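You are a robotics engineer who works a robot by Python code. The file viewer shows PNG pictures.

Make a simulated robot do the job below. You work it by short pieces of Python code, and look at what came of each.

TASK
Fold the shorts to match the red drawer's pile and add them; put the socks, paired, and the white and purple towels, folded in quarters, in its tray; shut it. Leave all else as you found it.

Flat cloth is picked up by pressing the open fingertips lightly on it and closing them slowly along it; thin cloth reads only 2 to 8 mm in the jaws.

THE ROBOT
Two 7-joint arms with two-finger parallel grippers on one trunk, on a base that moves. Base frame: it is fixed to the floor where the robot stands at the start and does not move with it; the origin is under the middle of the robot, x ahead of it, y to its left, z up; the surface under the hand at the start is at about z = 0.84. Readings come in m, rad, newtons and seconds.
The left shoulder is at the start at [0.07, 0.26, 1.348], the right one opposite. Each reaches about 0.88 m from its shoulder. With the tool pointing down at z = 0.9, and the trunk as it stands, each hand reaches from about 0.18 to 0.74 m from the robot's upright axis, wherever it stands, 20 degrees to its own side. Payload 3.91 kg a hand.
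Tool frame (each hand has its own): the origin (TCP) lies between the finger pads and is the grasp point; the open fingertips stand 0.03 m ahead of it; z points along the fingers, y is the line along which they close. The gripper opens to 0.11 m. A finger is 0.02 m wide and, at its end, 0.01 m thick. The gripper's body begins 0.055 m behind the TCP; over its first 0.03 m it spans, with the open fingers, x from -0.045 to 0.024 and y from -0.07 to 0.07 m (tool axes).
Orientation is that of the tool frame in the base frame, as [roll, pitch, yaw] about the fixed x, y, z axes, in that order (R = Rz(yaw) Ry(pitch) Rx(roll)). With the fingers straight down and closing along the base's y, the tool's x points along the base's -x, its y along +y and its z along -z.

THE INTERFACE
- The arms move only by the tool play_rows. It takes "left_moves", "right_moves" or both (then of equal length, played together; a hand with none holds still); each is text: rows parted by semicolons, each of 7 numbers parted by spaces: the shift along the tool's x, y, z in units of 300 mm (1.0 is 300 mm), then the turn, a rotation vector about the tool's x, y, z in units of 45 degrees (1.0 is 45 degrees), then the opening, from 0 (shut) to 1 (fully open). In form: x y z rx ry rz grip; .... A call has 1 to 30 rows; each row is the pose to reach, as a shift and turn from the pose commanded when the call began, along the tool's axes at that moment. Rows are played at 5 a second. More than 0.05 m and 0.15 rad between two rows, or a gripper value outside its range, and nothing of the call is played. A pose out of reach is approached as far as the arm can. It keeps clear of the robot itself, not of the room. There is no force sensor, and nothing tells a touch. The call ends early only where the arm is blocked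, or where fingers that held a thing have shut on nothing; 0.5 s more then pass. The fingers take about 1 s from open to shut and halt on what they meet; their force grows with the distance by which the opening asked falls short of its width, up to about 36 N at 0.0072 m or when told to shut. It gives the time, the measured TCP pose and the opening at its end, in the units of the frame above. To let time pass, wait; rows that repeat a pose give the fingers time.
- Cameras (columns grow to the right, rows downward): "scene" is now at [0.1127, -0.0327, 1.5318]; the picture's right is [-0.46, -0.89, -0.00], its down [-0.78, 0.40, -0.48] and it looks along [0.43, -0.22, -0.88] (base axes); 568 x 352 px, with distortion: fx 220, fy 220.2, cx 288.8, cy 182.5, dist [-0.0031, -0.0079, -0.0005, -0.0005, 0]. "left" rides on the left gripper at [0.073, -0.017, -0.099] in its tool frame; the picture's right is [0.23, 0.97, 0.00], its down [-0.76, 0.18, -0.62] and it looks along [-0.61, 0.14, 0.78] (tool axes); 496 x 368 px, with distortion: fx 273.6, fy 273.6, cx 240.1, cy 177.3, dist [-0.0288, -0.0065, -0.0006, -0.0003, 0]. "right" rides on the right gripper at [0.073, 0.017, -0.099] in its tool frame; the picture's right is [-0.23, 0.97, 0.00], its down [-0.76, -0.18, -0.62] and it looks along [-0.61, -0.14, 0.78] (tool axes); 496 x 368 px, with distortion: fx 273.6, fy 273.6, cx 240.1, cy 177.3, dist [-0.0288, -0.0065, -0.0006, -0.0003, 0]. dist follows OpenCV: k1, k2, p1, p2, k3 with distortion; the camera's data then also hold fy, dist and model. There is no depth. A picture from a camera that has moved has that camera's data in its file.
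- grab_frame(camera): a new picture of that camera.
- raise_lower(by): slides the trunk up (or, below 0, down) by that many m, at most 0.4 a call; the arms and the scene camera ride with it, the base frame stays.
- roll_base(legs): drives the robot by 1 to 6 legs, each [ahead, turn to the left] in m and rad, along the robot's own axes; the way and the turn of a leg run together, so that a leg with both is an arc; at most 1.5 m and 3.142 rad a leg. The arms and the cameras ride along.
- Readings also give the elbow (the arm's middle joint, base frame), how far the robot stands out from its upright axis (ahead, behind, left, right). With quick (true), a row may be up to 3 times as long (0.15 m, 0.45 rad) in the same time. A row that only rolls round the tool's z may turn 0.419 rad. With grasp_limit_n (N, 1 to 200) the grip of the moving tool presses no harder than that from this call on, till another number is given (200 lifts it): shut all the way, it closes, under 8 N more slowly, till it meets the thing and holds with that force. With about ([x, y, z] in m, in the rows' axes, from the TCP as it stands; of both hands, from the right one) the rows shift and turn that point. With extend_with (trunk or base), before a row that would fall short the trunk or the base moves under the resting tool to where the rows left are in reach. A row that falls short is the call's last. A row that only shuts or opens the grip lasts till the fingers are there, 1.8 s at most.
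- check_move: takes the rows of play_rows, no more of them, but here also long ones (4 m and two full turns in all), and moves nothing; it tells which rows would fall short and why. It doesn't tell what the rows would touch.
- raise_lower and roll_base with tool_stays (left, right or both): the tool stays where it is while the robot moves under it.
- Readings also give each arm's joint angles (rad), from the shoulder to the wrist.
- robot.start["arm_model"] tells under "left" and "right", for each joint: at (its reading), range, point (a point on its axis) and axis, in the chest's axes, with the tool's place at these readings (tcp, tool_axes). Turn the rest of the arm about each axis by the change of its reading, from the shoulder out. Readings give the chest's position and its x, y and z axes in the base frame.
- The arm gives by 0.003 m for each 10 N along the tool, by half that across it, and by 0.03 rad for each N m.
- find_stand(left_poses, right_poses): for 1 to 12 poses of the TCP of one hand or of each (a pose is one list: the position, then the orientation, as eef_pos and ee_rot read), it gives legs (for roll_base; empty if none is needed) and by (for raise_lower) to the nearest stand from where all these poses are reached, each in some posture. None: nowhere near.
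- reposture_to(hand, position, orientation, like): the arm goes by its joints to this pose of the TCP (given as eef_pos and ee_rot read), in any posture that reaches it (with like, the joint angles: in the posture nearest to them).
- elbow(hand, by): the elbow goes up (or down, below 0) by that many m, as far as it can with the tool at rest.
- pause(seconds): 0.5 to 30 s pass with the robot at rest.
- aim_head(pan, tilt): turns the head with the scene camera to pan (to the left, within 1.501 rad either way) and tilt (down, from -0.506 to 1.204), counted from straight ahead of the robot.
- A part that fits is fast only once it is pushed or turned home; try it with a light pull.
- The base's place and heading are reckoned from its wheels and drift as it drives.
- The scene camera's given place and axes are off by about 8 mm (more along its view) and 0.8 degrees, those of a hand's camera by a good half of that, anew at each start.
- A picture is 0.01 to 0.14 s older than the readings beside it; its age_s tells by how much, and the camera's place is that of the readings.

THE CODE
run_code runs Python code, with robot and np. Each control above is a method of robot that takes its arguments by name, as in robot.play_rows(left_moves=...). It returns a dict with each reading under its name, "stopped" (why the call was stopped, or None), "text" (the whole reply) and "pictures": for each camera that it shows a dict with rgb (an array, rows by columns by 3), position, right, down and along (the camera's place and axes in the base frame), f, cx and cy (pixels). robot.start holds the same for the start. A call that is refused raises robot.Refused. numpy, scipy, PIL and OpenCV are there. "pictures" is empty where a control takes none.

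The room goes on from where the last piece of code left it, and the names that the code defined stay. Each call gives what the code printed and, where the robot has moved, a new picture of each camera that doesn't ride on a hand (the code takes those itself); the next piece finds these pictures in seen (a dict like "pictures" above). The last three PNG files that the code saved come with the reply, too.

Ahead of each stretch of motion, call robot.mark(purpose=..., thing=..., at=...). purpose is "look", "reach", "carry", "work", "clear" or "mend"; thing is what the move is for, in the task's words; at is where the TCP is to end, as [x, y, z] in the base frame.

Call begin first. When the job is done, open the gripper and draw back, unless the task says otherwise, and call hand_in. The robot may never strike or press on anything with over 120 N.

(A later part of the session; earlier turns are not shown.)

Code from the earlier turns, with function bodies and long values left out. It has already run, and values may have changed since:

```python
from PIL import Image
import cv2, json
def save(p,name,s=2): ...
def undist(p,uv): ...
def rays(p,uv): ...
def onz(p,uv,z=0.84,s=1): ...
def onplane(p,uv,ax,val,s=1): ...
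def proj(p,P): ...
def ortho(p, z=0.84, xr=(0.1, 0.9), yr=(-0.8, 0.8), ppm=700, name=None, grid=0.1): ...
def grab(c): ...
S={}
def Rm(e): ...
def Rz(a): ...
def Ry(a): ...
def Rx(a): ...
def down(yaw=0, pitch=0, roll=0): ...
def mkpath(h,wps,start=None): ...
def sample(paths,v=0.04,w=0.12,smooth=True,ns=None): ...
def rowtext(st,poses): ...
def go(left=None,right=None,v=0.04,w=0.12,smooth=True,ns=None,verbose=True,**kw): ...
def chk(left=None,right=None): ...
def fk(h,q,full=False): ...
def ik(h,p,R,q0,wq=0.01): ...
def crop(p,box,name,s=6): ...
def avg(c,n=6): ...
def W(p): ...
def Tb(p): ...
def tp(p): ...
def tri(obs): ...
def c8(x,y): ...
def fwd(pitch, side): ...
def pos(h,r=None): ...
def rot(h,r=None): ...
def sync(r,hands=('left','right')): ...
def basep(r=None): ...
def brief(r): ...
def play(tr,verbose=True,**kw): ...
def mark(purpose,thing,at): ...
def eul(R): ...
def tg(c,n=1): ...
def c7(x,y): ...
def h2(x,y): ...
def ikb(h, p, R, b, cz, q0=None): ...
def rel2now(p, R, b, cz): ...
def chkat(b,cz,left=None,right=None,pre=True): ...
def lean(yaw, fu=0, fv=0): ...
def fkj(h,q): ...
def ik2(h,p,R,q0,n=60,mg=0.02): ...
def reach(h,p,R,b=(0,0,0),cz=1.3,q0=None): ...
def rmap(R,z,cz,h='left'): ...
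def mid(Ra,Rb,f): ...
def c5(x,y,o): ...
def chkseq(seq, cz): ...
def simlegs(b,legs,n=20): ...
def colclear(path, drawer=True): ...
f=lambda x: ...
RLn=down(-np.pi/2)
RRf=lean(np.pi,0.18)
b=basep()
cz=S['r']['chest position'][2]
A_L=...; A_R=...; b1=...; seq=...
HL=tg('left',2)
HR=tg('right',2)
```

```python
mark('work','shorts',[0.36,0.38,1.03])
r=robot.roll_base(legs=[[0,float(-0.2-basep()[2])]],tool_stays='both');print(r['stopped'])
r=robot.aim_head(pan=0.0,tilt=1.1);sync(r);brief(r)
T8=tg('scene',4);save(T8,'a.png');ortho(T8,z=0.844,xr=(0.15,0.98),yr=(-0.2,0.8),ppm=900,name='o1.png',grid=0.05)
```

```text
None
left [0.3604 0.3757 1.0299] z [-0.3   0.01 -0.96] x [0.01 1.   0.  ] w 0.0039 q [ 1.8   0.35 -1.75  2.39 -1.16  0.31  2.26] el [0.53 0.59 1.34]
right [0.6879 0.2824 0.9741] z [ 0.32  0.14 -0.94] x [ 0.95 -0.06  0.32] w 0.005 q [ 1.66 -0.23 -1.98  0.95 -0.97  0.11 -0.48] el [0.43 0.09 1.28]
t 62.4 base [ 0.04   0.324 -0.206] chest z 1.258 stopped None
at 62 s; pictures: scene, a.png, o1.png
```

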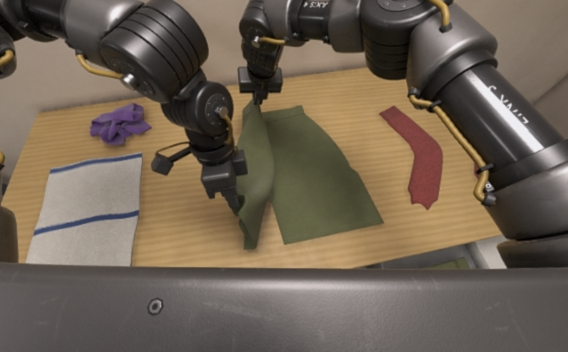

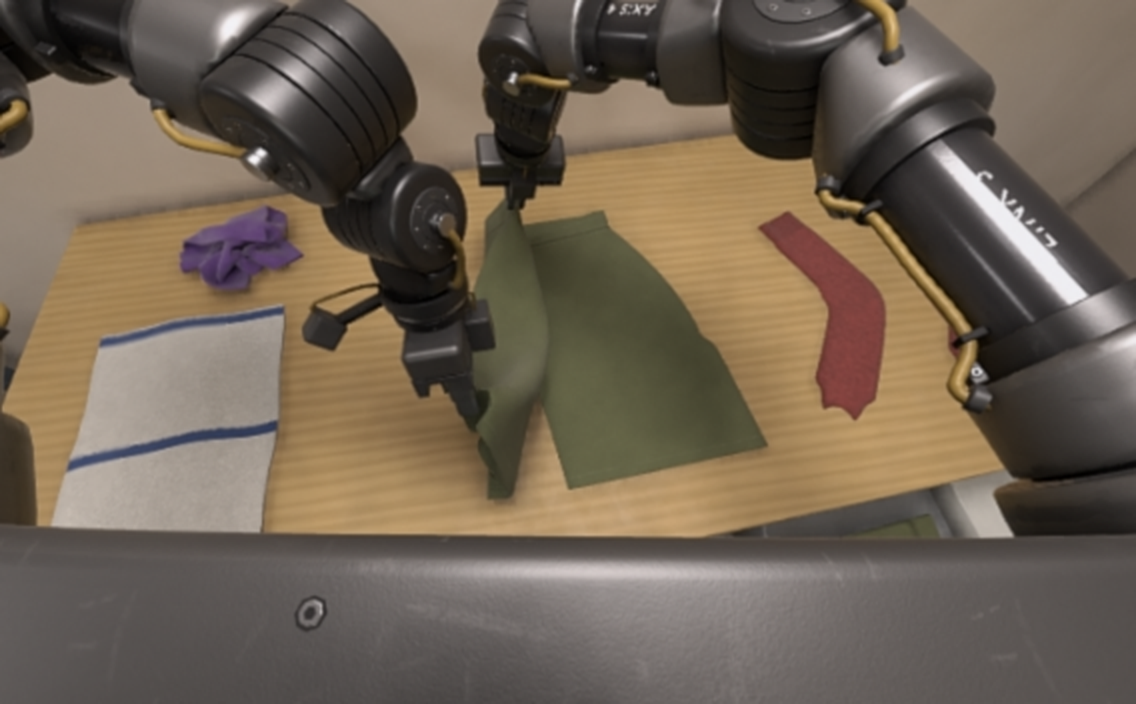

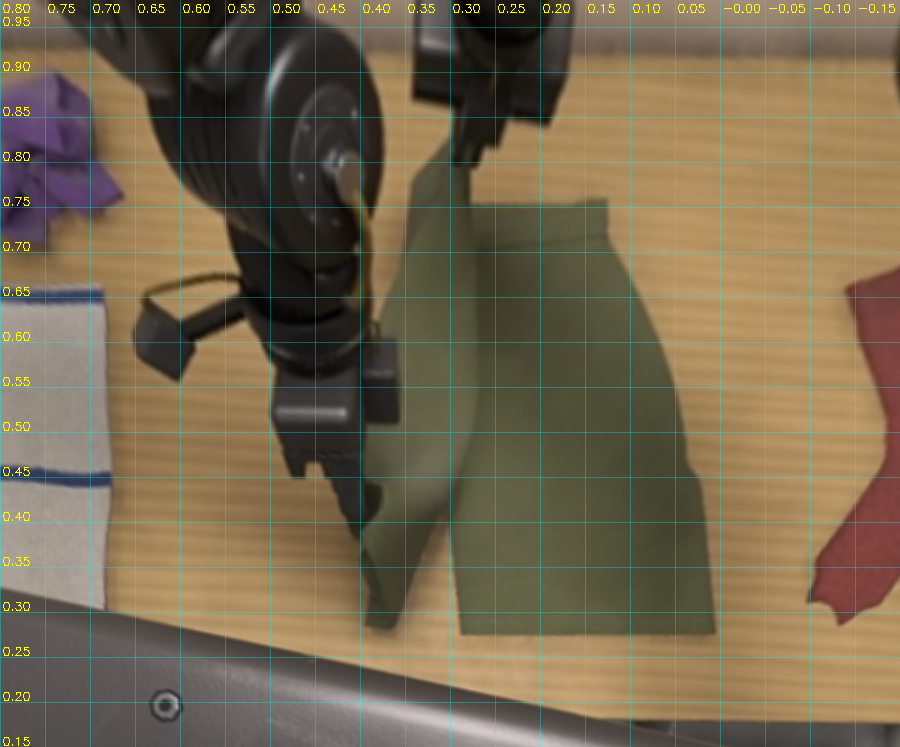

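```python
Lp=[([0.355,0.24,1.035],lean(-np.pi/2,-0.15,-0.12),0),([0.35,0.09,0.965],lean(-np.pi/2,0,-0.28),0),([0.345,0.037,0.888],lean(-np.pi/2,0,-0.37),0)]
Rp=[([0.70,0.235,0.96],lean(np.pi,0.33,0.12),0),([0.705,0.19,0.925],lean(np.pi,0.35,0.12),0),([0.708,0.172,0.888],lean(np.pi,0.35,0.12),0)]
t=chk(Lp,Rp)
assert 'every row' in t['text']
mark('work','shorts',[0.345,0.037,0.888])
go(Lp,Rp,v=[0.03,0.03,0.02])
HL=tg('left',2);HR=tg('right',2);save(HL,'a.png');save(HR,'b.png');T8=tg('scene',3);save(T8,'c.png')
```

```text
every row is in reach
left [0.347  0.0369 0.8875] z [ 0.01 -0.36 -0.93] x [-0.    0.93 -0.36] w 0.0039 q [ 1.46 -0.39 -1.91  1.5  -0.94 -0.26  2.06] el [0.45 0.33 1.21]
right [0.7074 0.1721 0.8881] z [ 0.34  0.11 -0.93] x [ 0.94 -0.04  0.34] w 0.005 q [ 1.52 -0.06 -2.08  0.92 -0.82  0.06 -0.66] el [0.43 0.03 1.23]
t 65.9 base [ 0.04   0.324 -0.206] chest z 1.258 stopped None
at 66 s; pictures: scene, a.png, b.png, c.png
```

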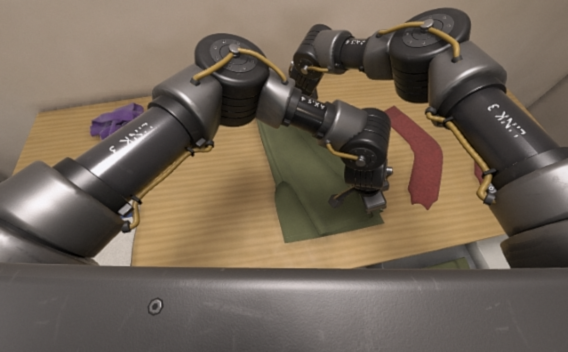

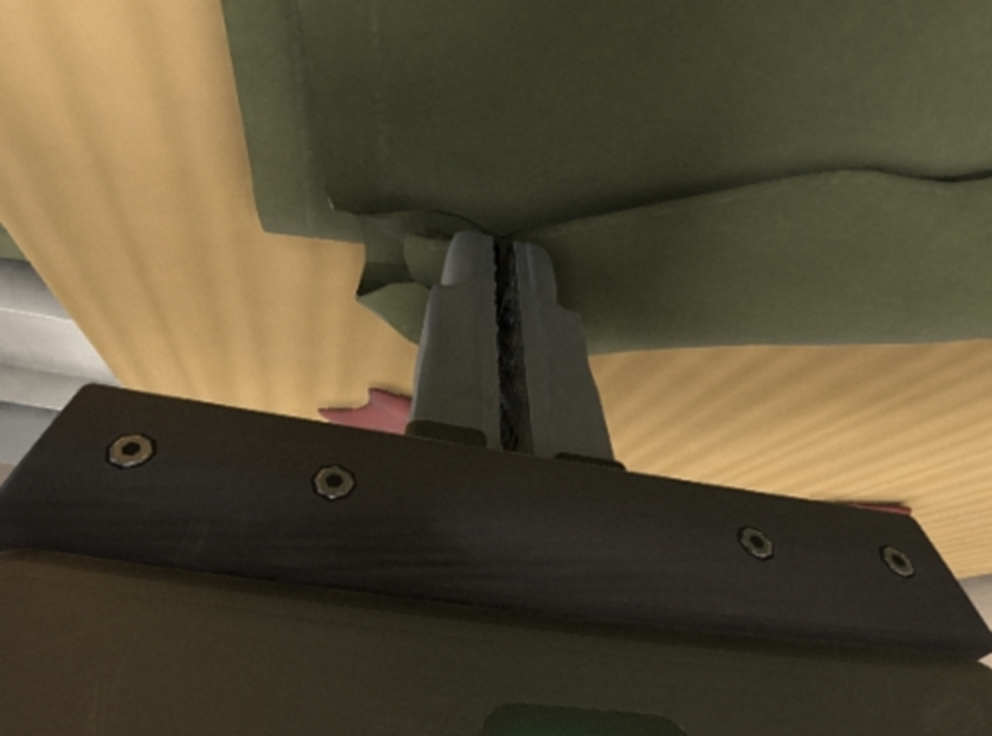

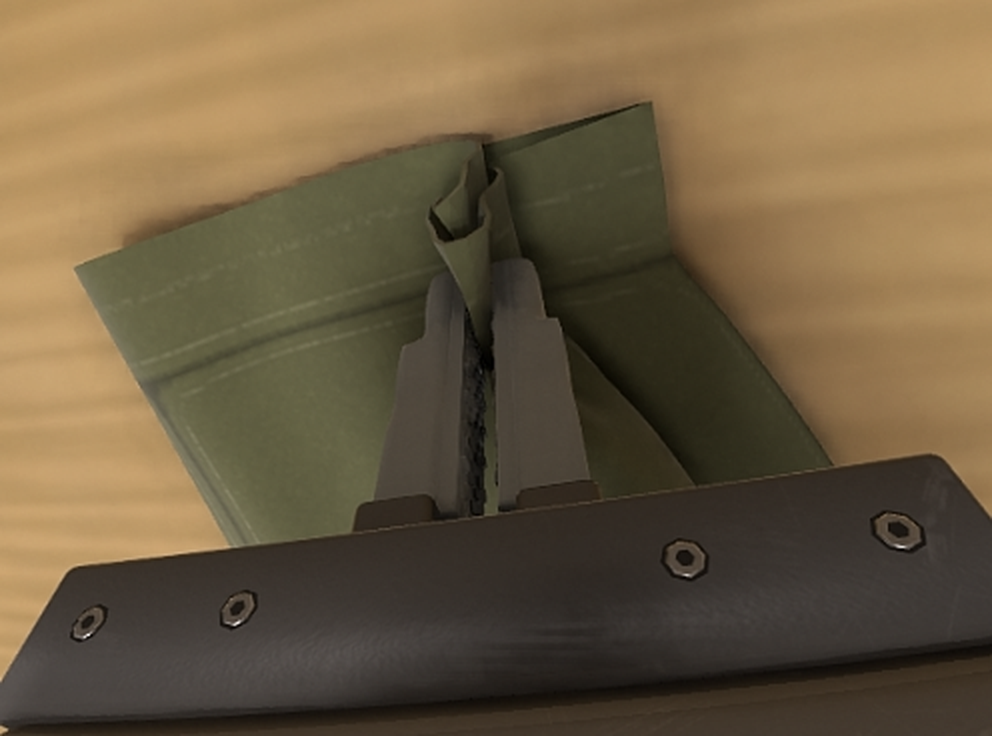

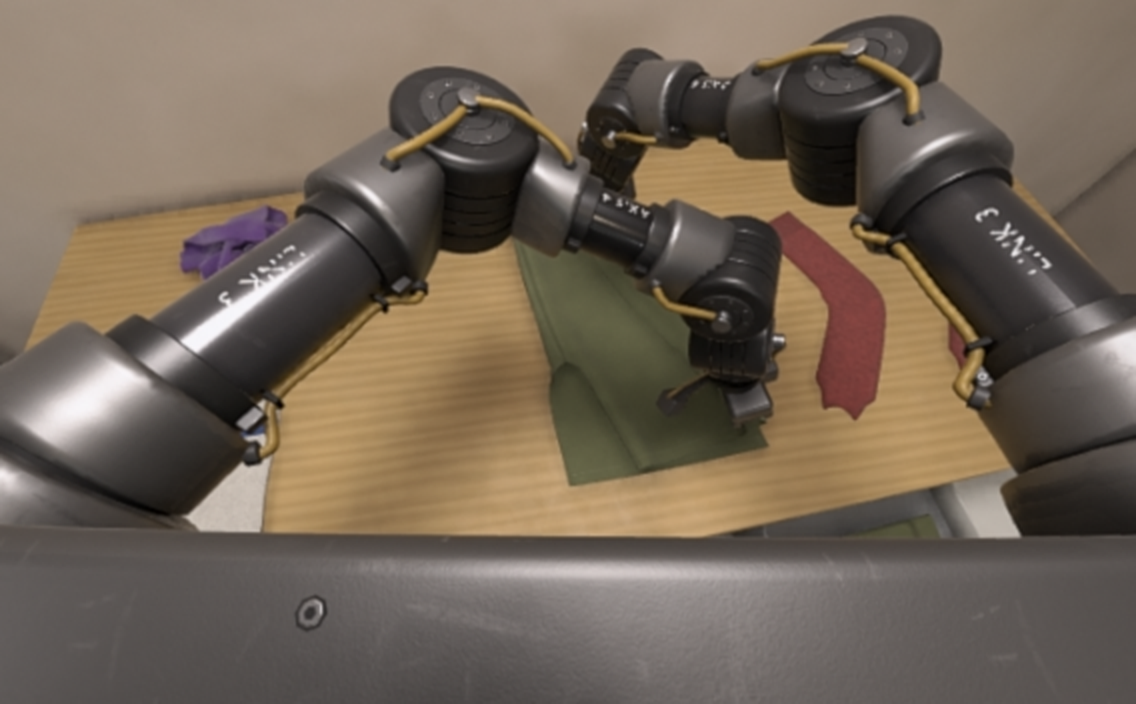

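```python
T8=tg('scene',8)
ortho(T8,z=0.848,xr=(0.2,0.8),yr=(-0.1,0.45),ppm=1600,name='o1.png',grid=0.05)
crop(T8,(240,110,400,260),'a.png',6)
```

```text
at 66 s; pictures: o1.png, a.png
```

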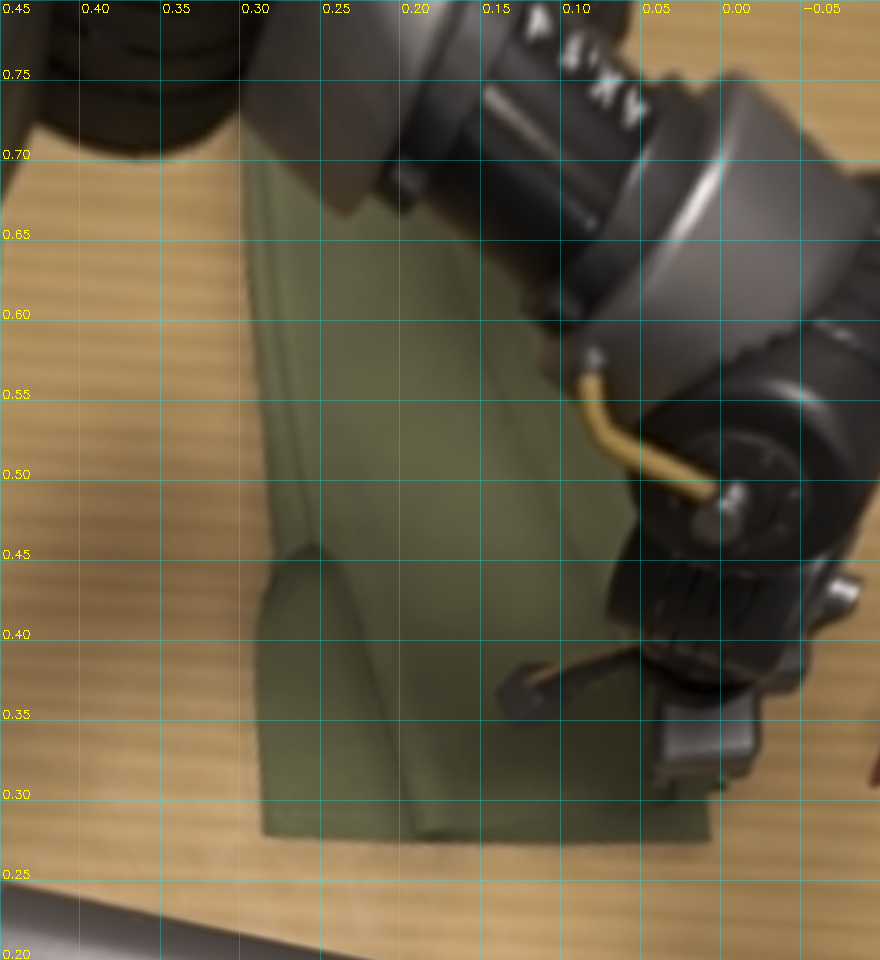

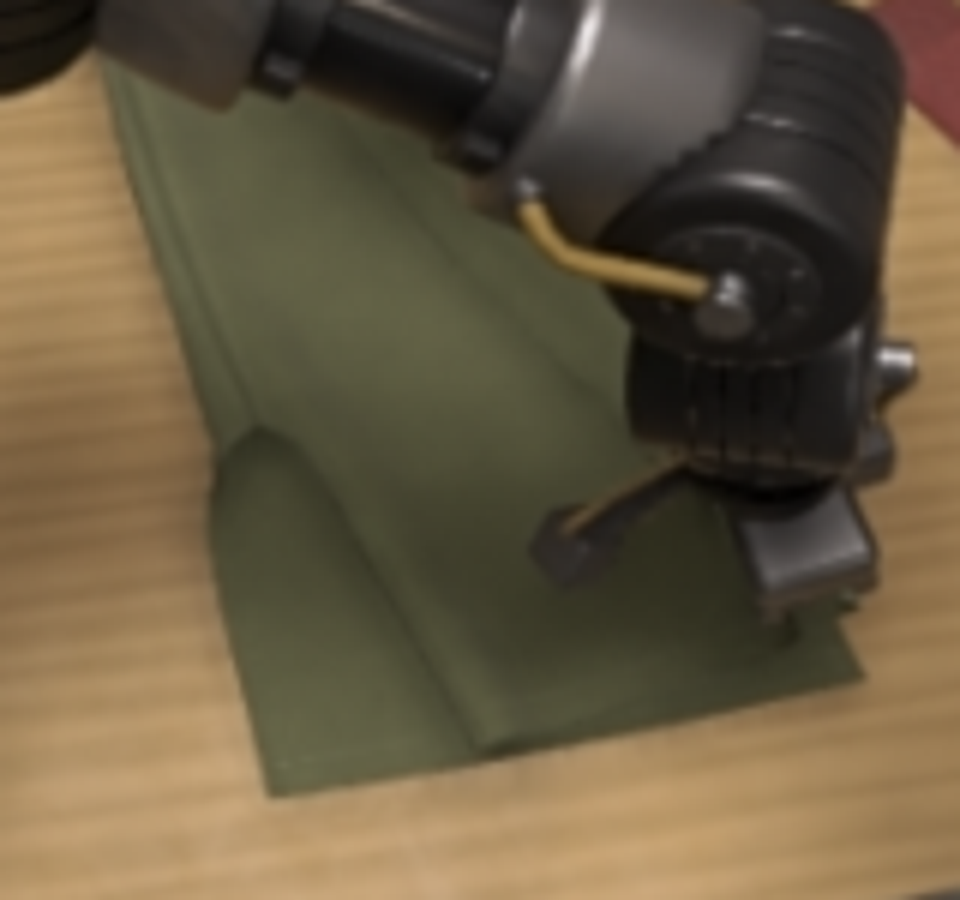

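```python
ortho(HL,z=0.85,xr=(0.22,0.62),yr=(-0.1,0.2),ppm=2200,name='a.png',grid=0.02)
ortho(HR,z=0.85,xr=(0.6,0.82),yr=(0.05,0.4),ppm=2400,name='b.png',grid=0.02)
print(HL['position'],HR['position'],T8['position'])
```

```text
[0.32812634 0.1414686  0.9531    ] [0.7413616  0.14240093 1.0034    ] [0.15497095 0.29945359 1.4393    ]
at 66 s; pictures: a.png, b.png
```

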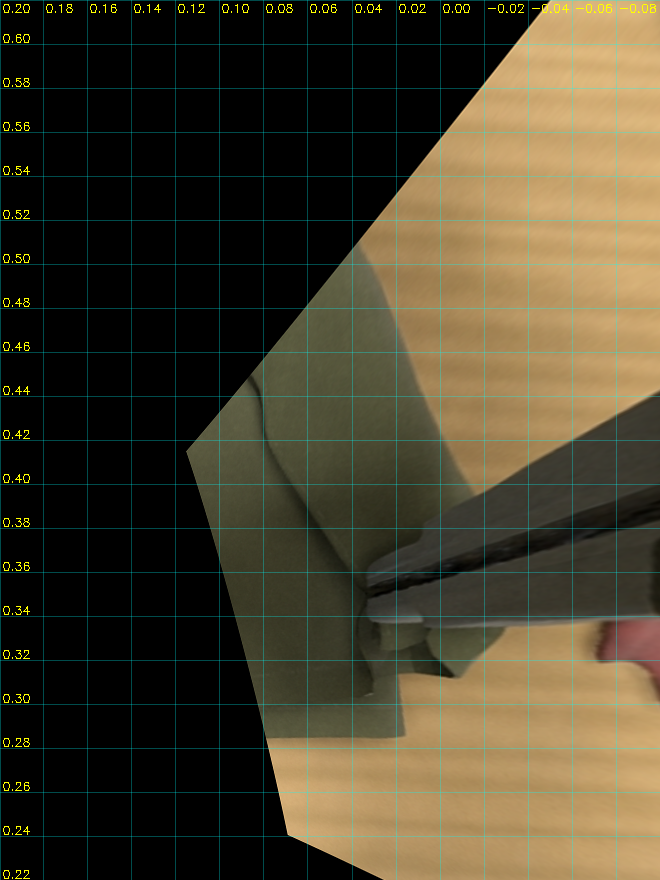

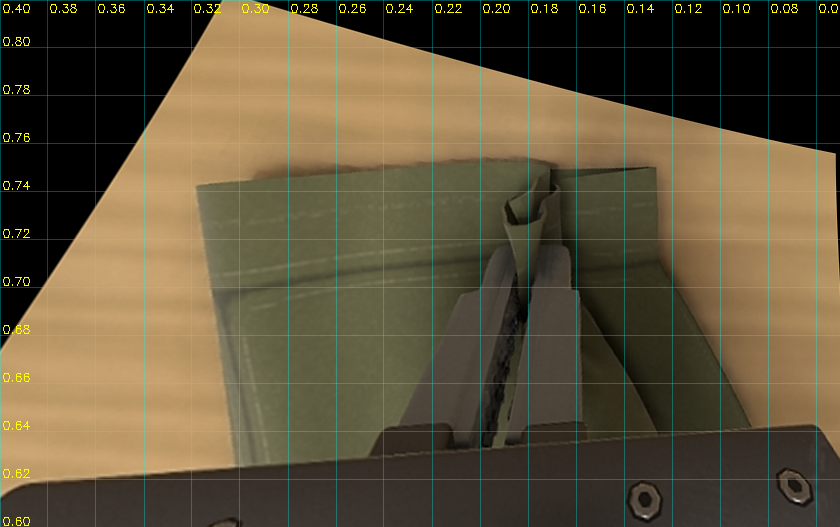

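```python
Lp=[([0.35,0.115,0.99],lean(-np.pi/2,0,-0.22),0),([0.355,0.22,1.11],lean(-np.pi/2,-0.1,0.0),0),([0.36,0.315,1.15],lean(-np.pi/2,-0.1,0.35),0)]
Rp=[([0.705,0.195,0.94],lean(np.pi,0.35,0.12),0),([0.70,0.245,0.99],lean(np.pi,0.35,0.15),0),([0.695,0.295,1.01],lean(np.pi,0.38,0.22),0)]
t=chk(Lp,Rp)
assert 'every row' in t['text']
mark('mend','shorts',[0.36,0.315,1.15])
go(Lp,Rp,v=0.03)
HL=tg('left',2);HR=tg('right',2);save(HL,'a.png');save(HR,'b.png');T8=tg('scene',3);save(T8,'c.png')
```

```text
every row is in reach
left [0.3604 0.315  1.1494] z [-0.1   0.34 -0.93] x [-0.    0.94  0.35] w 0.0039 q [ 2.24 -0.04 -1.75  2.12 -1.23  0.79  2.34] el [0.44 0.46 1.49]
right [0.695  0.2955 1.0096] z [ 0.37  0.2  -0.91] x [ 0.93 -0.08  0.36] w 0.005 q [ 1.7  -0.19 -1.9   1.   -0.96  0.07 -0.46] el [0.43 0.08 1.29]
t 70.2 base [ 0.04   0.324 -0.206] chest z 1.258 stopped None
at 72 s; pictures: scene, a.png, b.png, c.png
```

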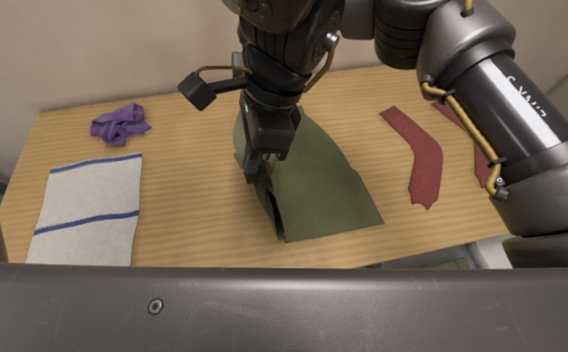

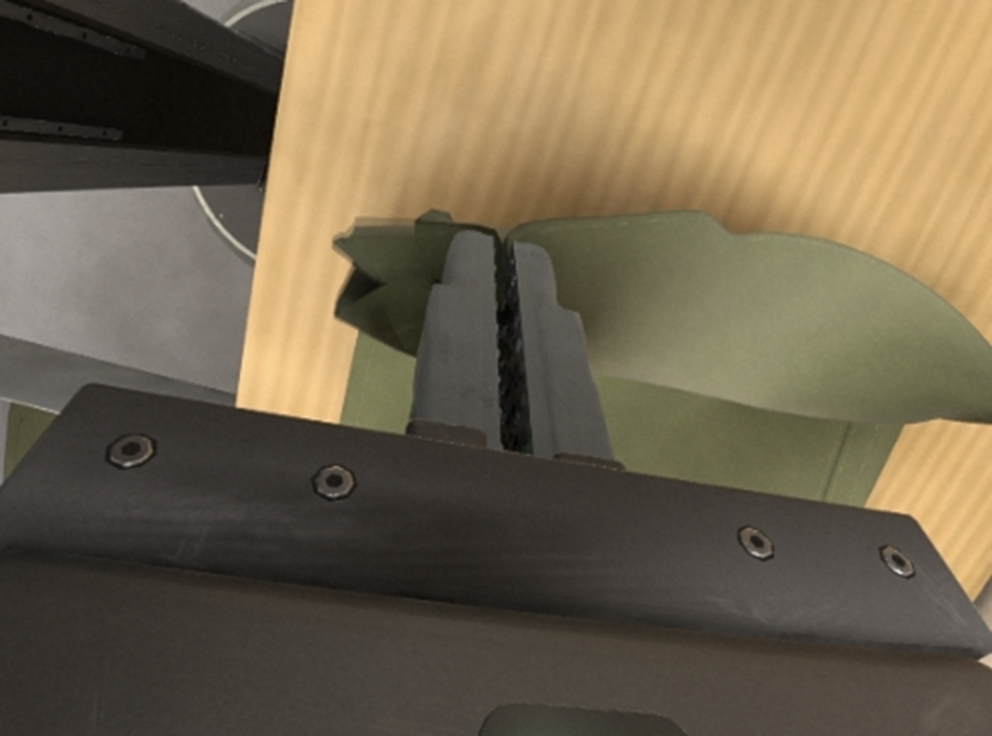

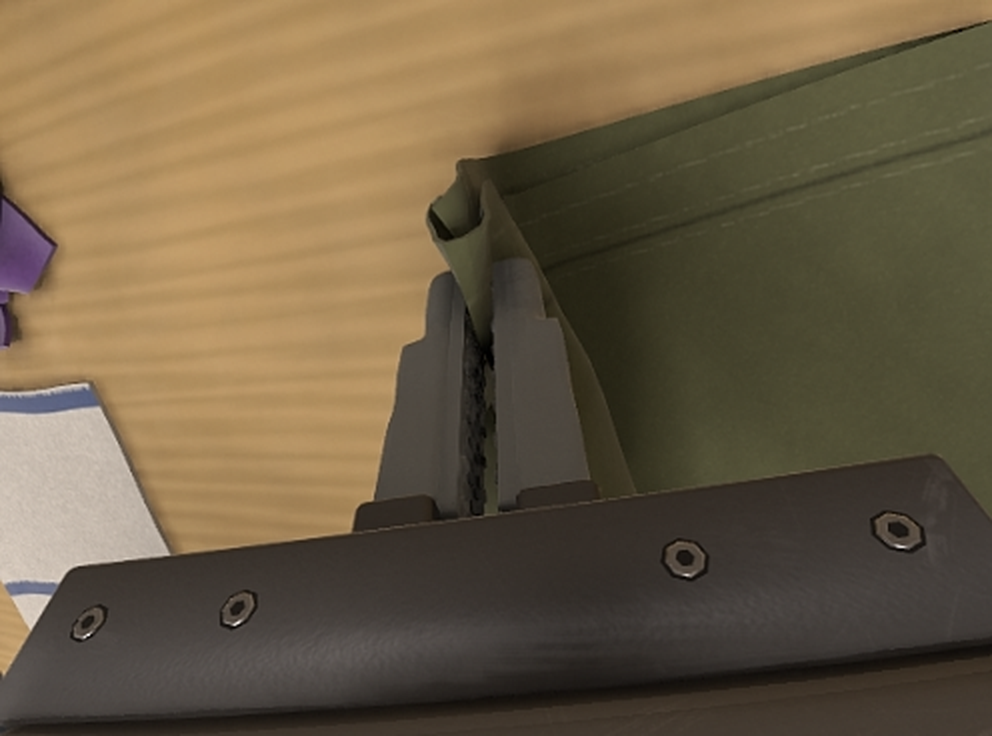

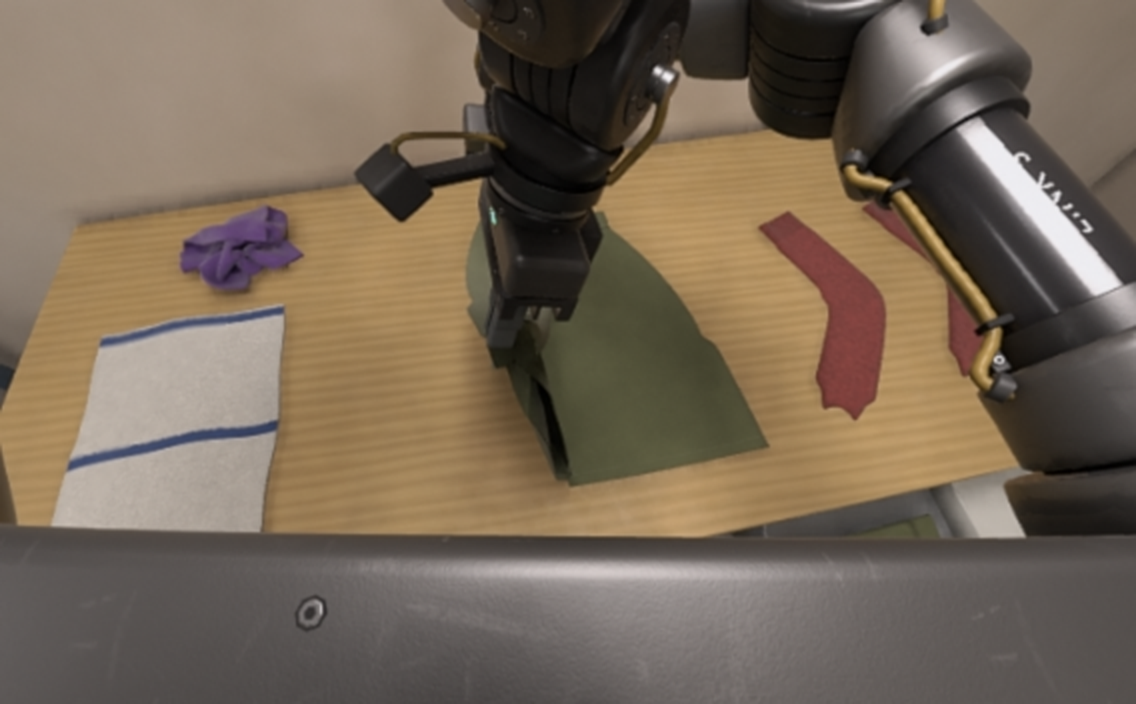

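```python
Lp=[([0.357,0.215,1.125],lean(-np.pi/2,-0.05,0.2),0),([0.352,0.125,1.035],lean(-np.pi/2,0,-0.05),0),([0.348,0.09,0.945],lean(-np.pi/2,0,-0.17),0),([0.345,0.088,0.897],lean(-np.pi/2,0,-0.2),0)]
Rp=[([0.70,0.25,0.995],lean(np.pi,0.36,0.22),0),([0.703,0.205,0.96],lean(np.pi,0.35,0.22),0),([0.706,0.183,0.92],lean(np.pi,0.35,0.22),0),([0.707,0.178,0.893],lean(np.pi,0.35,0.22),0)]
t=chk(Lp,Rp)
assert 'every row' in t['text']
mark('work','shorts',[0.345,0.088,0.897])
go(Lp,Rp,v=[0.03,0.03,0.025,0.02])
HL=tg('left',2);HR=tg('right',2);save(HL,'a.png');save(HR,'b.png');T8=tg('scene',6);ortho(T8,z=0.848,xr=(0.2,0.8),yr=(-0.1,0.45),ppm=1600,name='o1.png',grid=0.05)
```

```text
every row is in reach
left [0.3458 0.0877 0.8969] z [ 0.   -0.19 -0.98] x [-0.    0.98 -0.19] w 0.0039 q [ 1.58 -0.4  -1.96  1.61 -1.03 -0.13  2.2 ] el [0.46 0.32 1.25]
right [0.7078 0.1792 0.8929] z [ 0.34  0.2  -0.92] x [ 0.94 -0.07  0.34] w 0.005 q [ 1.52 -0.01 -2.04  0.96 -0.75  0.08 -0.65] el [0.43 0.01 1.22]
t 75.2 base [ 0.04   0.324 -0.206] chest z 1.2578 stopped None
at 75 s; pictures: scene, a.png, b.png, o1.png
```

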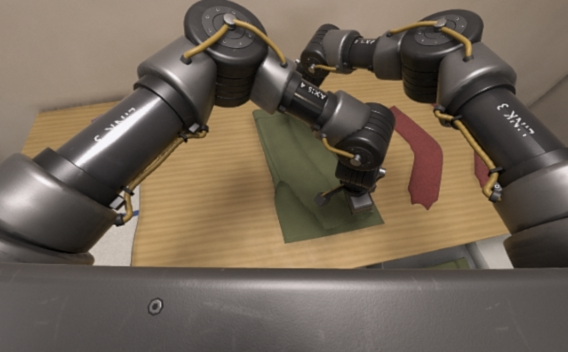

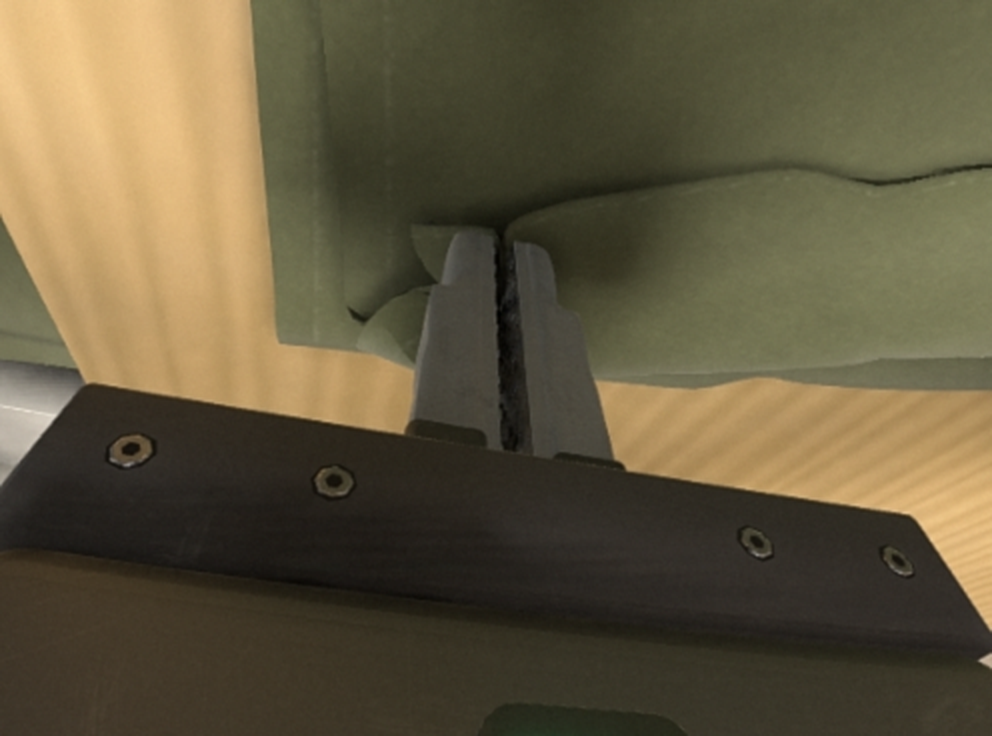

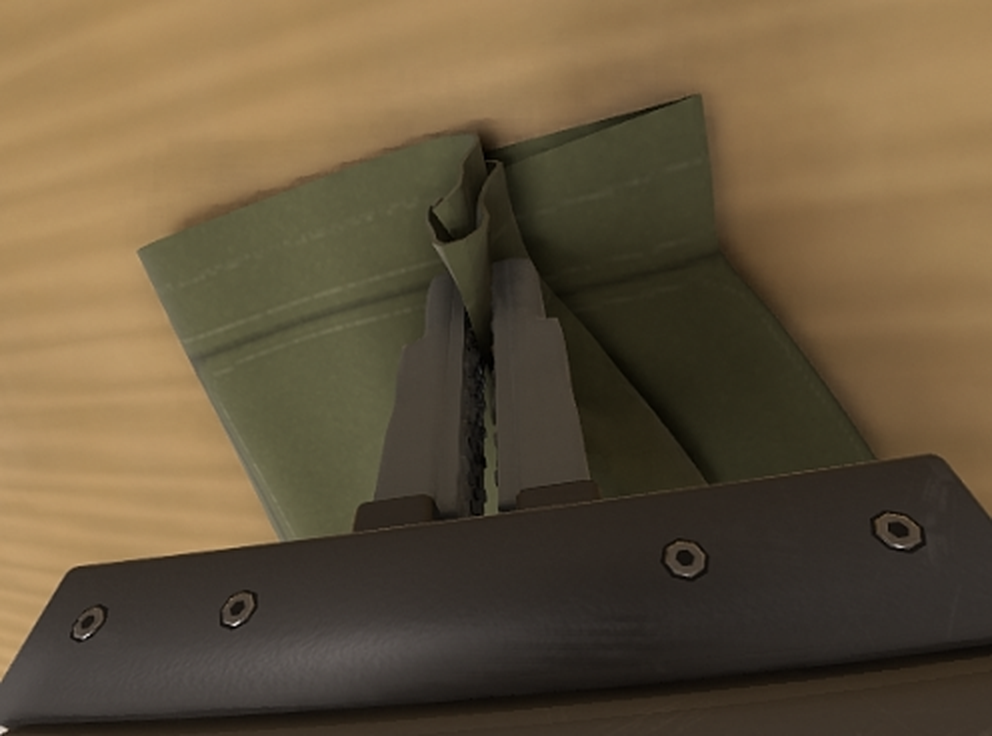

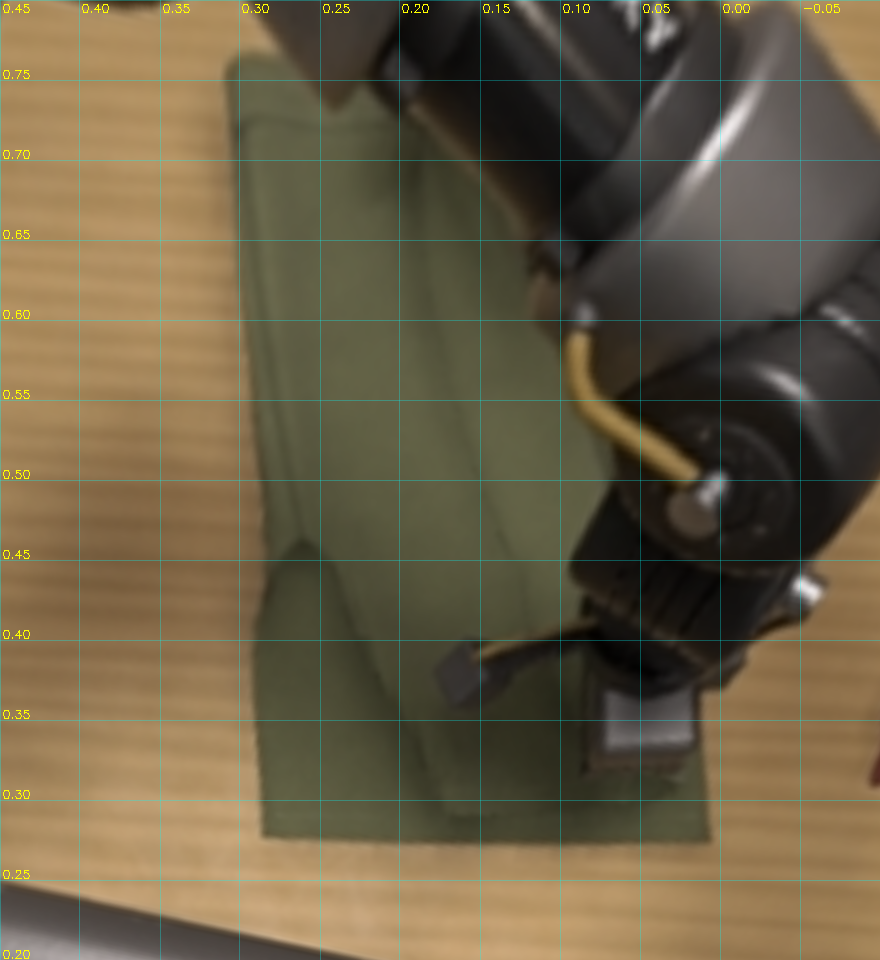

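```python
def avgf(c,n=20):
    ps=[grab(c) for i in range(n)]
    p=tp(ps[-1]);p['rgb']=np.mean([q['rgb'] for q in ps],0).astype(np.float32);return p
def enh(p,box,name,s=7,lo=None,hi=None):
    a=p['rgb'][box[1]:box[3],box[0]:box[2]].astype(np.float32)
    g=cv2.resize(a,None,fx=s,fy=s,interpolation=cv2.INTER_CUBIC)
    g=g+1.2*(g-cv2.GaussianBlur(g,(0,0),s*1.6))
    lo=np.percentile(g,1) if lo is None else lo;hi=np.percentile(g,90) if hi is None else hi
    Image.fromarray(np.clip((g-lo)/(hi-lo)*255,0,255).astype(np.uint8)).save(name)
Tf=avgf('scene',20);enh(Tf,(245,140,395,255),'a.png',7,30,125)
```

```text
at 75 s; pictures: a.png
```

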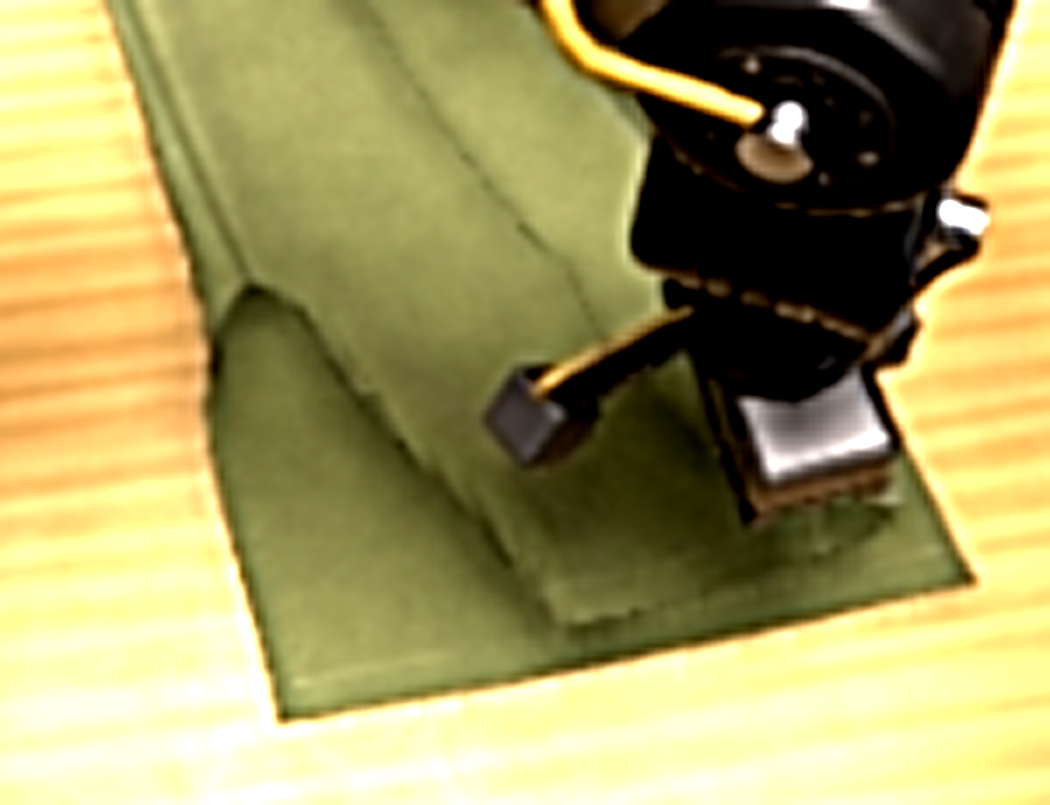

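```python
Lp=[([0.35,0.14,1.0],lean(-1.9,0,-0.15),0),([0.355,0.245,1.11],lean(-2.6,0.0,0.0),0),([0.36,0.35,1.14],lean(-3.14,0.1,0.25),0)]
Rp=[([0.705,0.2,0.945],lean(np.pi,0.35,0.2),0),([0.70,0.255,0.99],lean(np.pi,0.35,0.2),0),([0.69,0.31,1.005],lean(np.pi,0.4,0.25),0)]
t=chk(Lp,Rp)
assert 'every row' in t['text']
mark('mend','shorts',[0.36,0.35,1.14])
go(Lp,Rp,v=0.03)
HL=tg('left',2);HR=tg('right',2);save(HL,'a.png');save(HR,'b.png');Tf=avgf('scene',10);enh(Tf,(215,100,395,265),'c.png',6,20,150)
```

```text
every row is in reach
left [0.3594 0.3497 1.1403] z [ 0.11  0.25 -0.96] x [ 0.99 -0.02  0.1 ] w 0.0037 q [ 2.29  0.02 -1.7   2.38 -1.2   0.56  0.96] el [0.44 0.48 1.5 ]
right [0.6906 0.3107 1.005 ] z [ 0.39  0.23 -0.89] x [ 0.92 -0.09  0.38] w 0.005 q [ 1.68 -0.19 -1.89  1.04 -0.92  0.02 -0.42] el [0.43 0.08 1.29]
t 79.0 base [ 0.04   0.324 -0.206] chest z 1.2576 stopped None
at 80 s; pictures: scene, a.png, b.png, c.png
```

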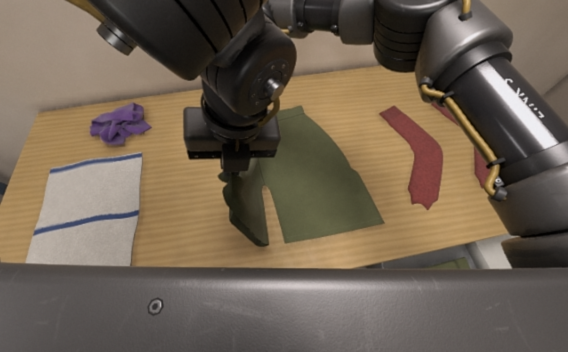

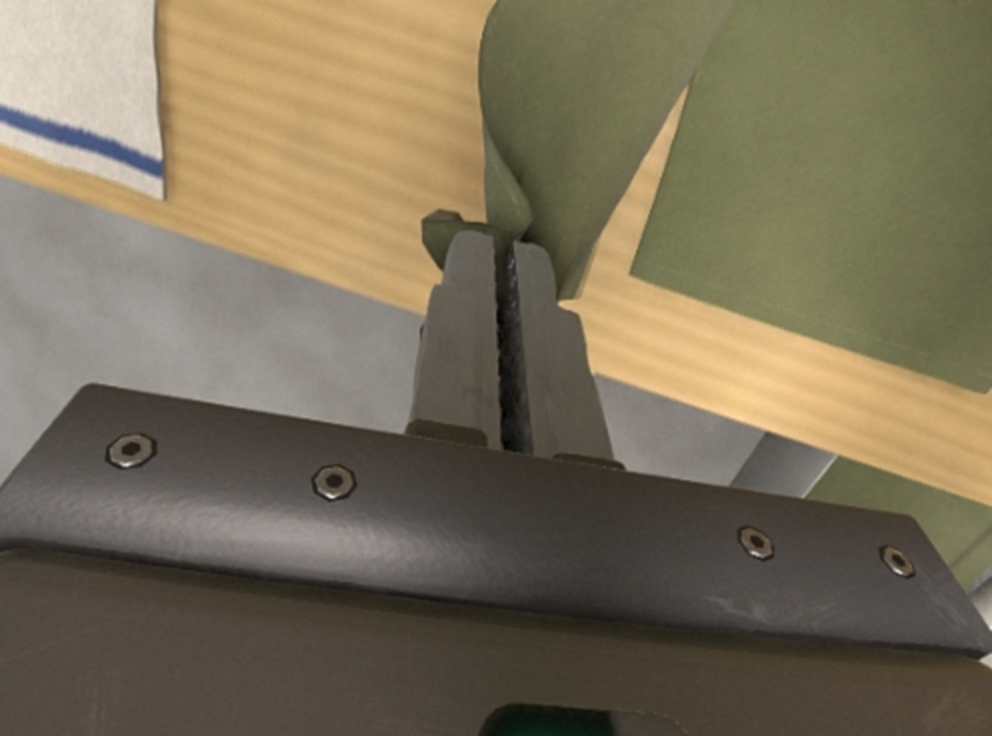

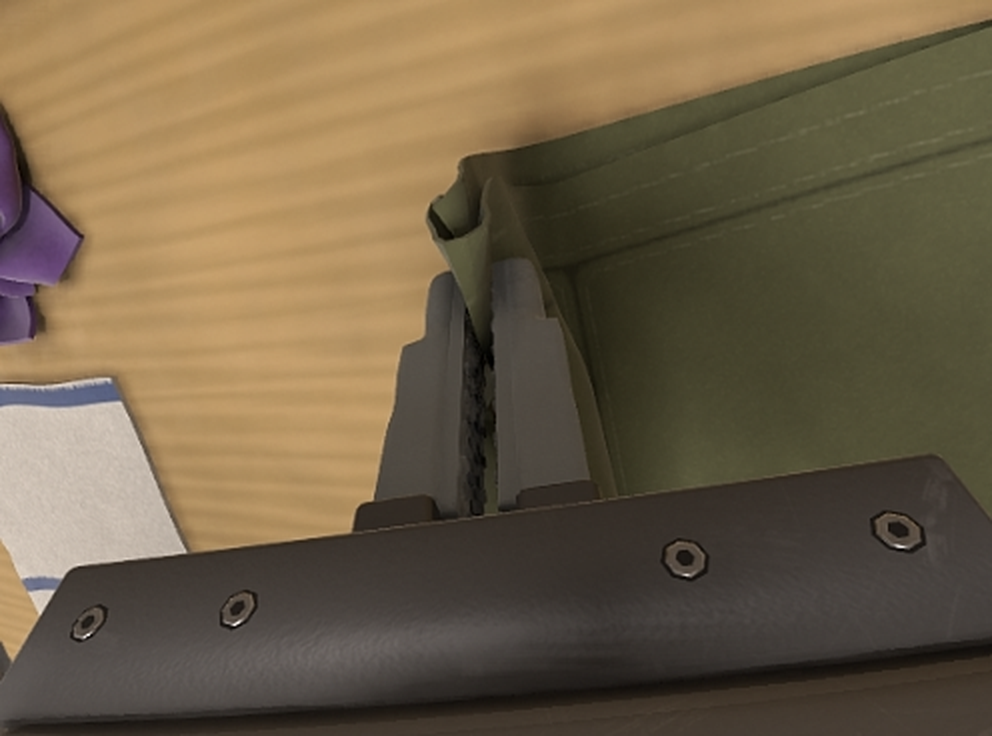

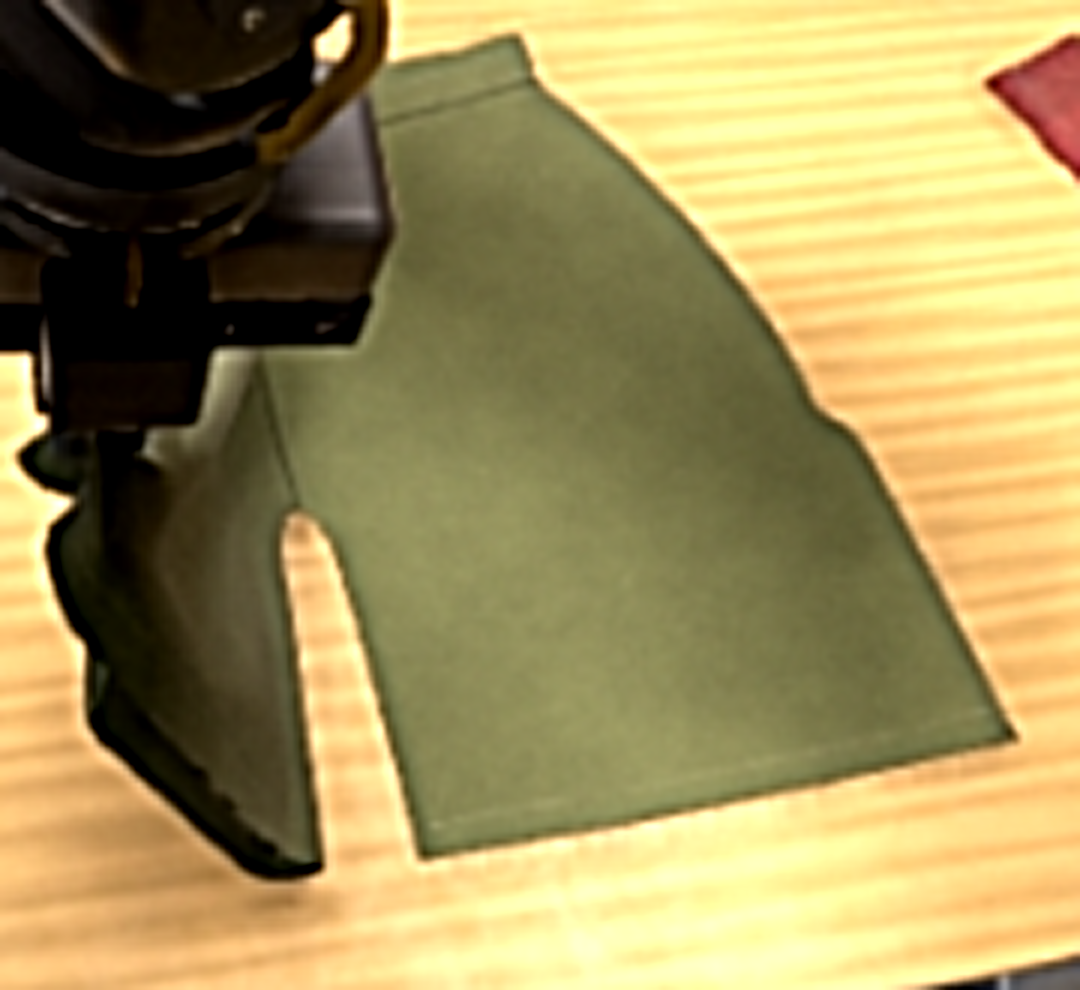

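```python
def ce(x,y,o,s): return (o[0]+(x+.5)/s-.5,o[1]+(y+.5)/s-.5)
print('inner corner',tri([(HL,h2(579,298)),(Tf,ce(322,866,(215,100),6))]))
print('bottom inner corner',tri([(HL,h2(630,273)),(Tf,ce(418,858,(215,100),6))]))
print('bottom outer corner',tri([(HL,h2(985,392)),(Tf,ce(1018,738,(215,100),6))]))
print(onz(Tf,[ce(298,510,(215,100),6)],0.846))
crop(HL,(190,0,370,190),'a.png',5)
```

```text
inner corner (array([0.27376109, 0.32067437, 0.89637558]), [array([-3.7, -0.5]), array([ 1.9, -0.8])])
bottom inner corner (array([0.28098882, 0.28355561, 0.8358576 ]), [array([-1.4, -0.2]), array([ 0.7, -0.4])])
bottom outer corner (array([ 0.27715339, -0.0025143 ,  0.83383718]), [array([-0.3, -0. ]), array([ 0.1, -0.1])])
[[0.45936387 0.31091119 0.846     ]]
at 80 s; pictures: a.png
```

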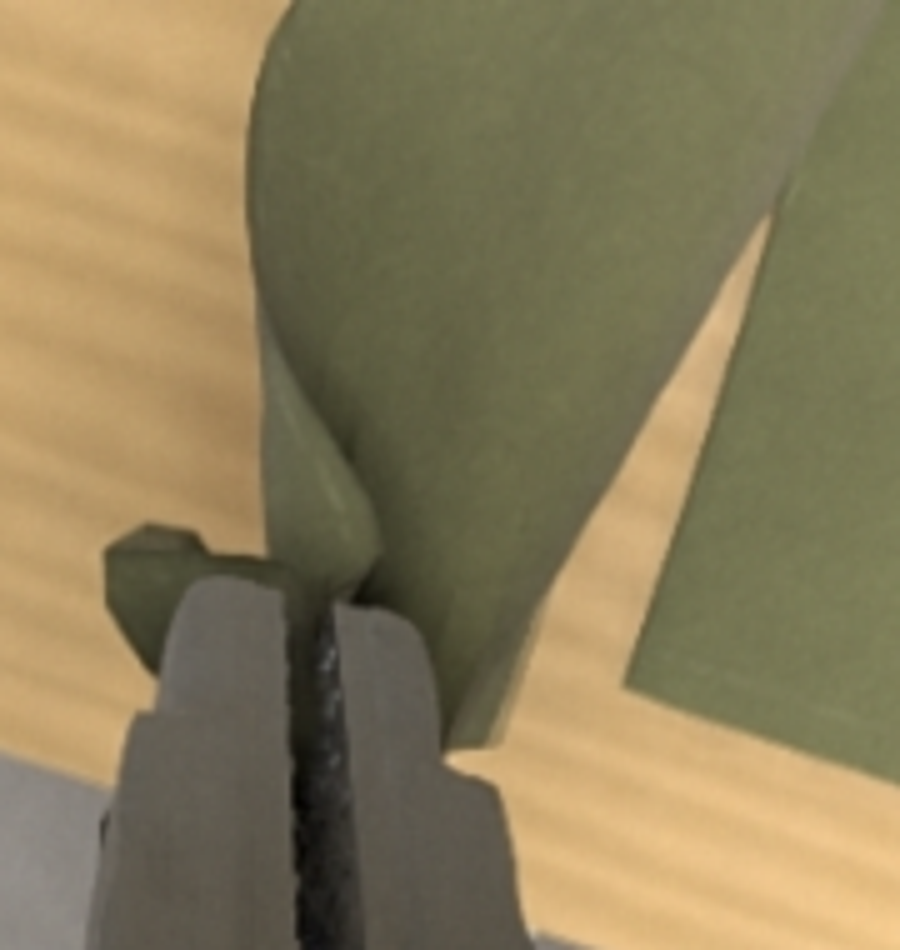

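```python
Lp=[([0.365,0.385,1.10],lean(-3.14,-0.12,0.3),0),([0.365,0.375,1.075],lean(-3.14,-0.1,0.3),0),([0.355,0.25,1.065],lean(-3.14,0.1,0.2),0)]
Rp=[([0.69,0.31,1.0],lean(np.pi,0.4,0.25),0),([0.69,0.305,0.995],lean(np.pi,0.4,0.25),0),([0.70,0.255,0.985],lean(np.pi,0.36,0.22),0)]
t=chk(Lp,Rp)
assert 'every row' in t['text']
mark('mend','shorts',[0.355,0.25,1.065])
go(Lp,Rp,v=0.02)
HL=tg('left',2);save(HL,'a.png');Tf=avgf('scene',10);enh(Tf,(215,100,395,265),'c.png',6,20,150)
```

```text
every row is in reach
left [0.3542 0.2491 1.0651] z [ 0.1   0.2  -0.98] x [ 1.   -0.02  0.1 ] w 0.0037 q [ 2.1  -0.25 -1.78  2.1  -1.22  0.38  0.93] el [0.44 0.38 1.43]
right [0.6999 0.2561 0.9853] z [ 0.36  0.2  -0.91] x [ 0.93 -0.08  0.35] w 0.005 q [ 1.66 -0.12 -1.93  1.03 -0.92  0.07 -0.51] el [0.43 0.05 1.28]
t 83.8 base [ 0.04   0.324 -0.206] chest z 1.2577 stopped None
at 84 s; pictures: scene, a.png, c.png
```

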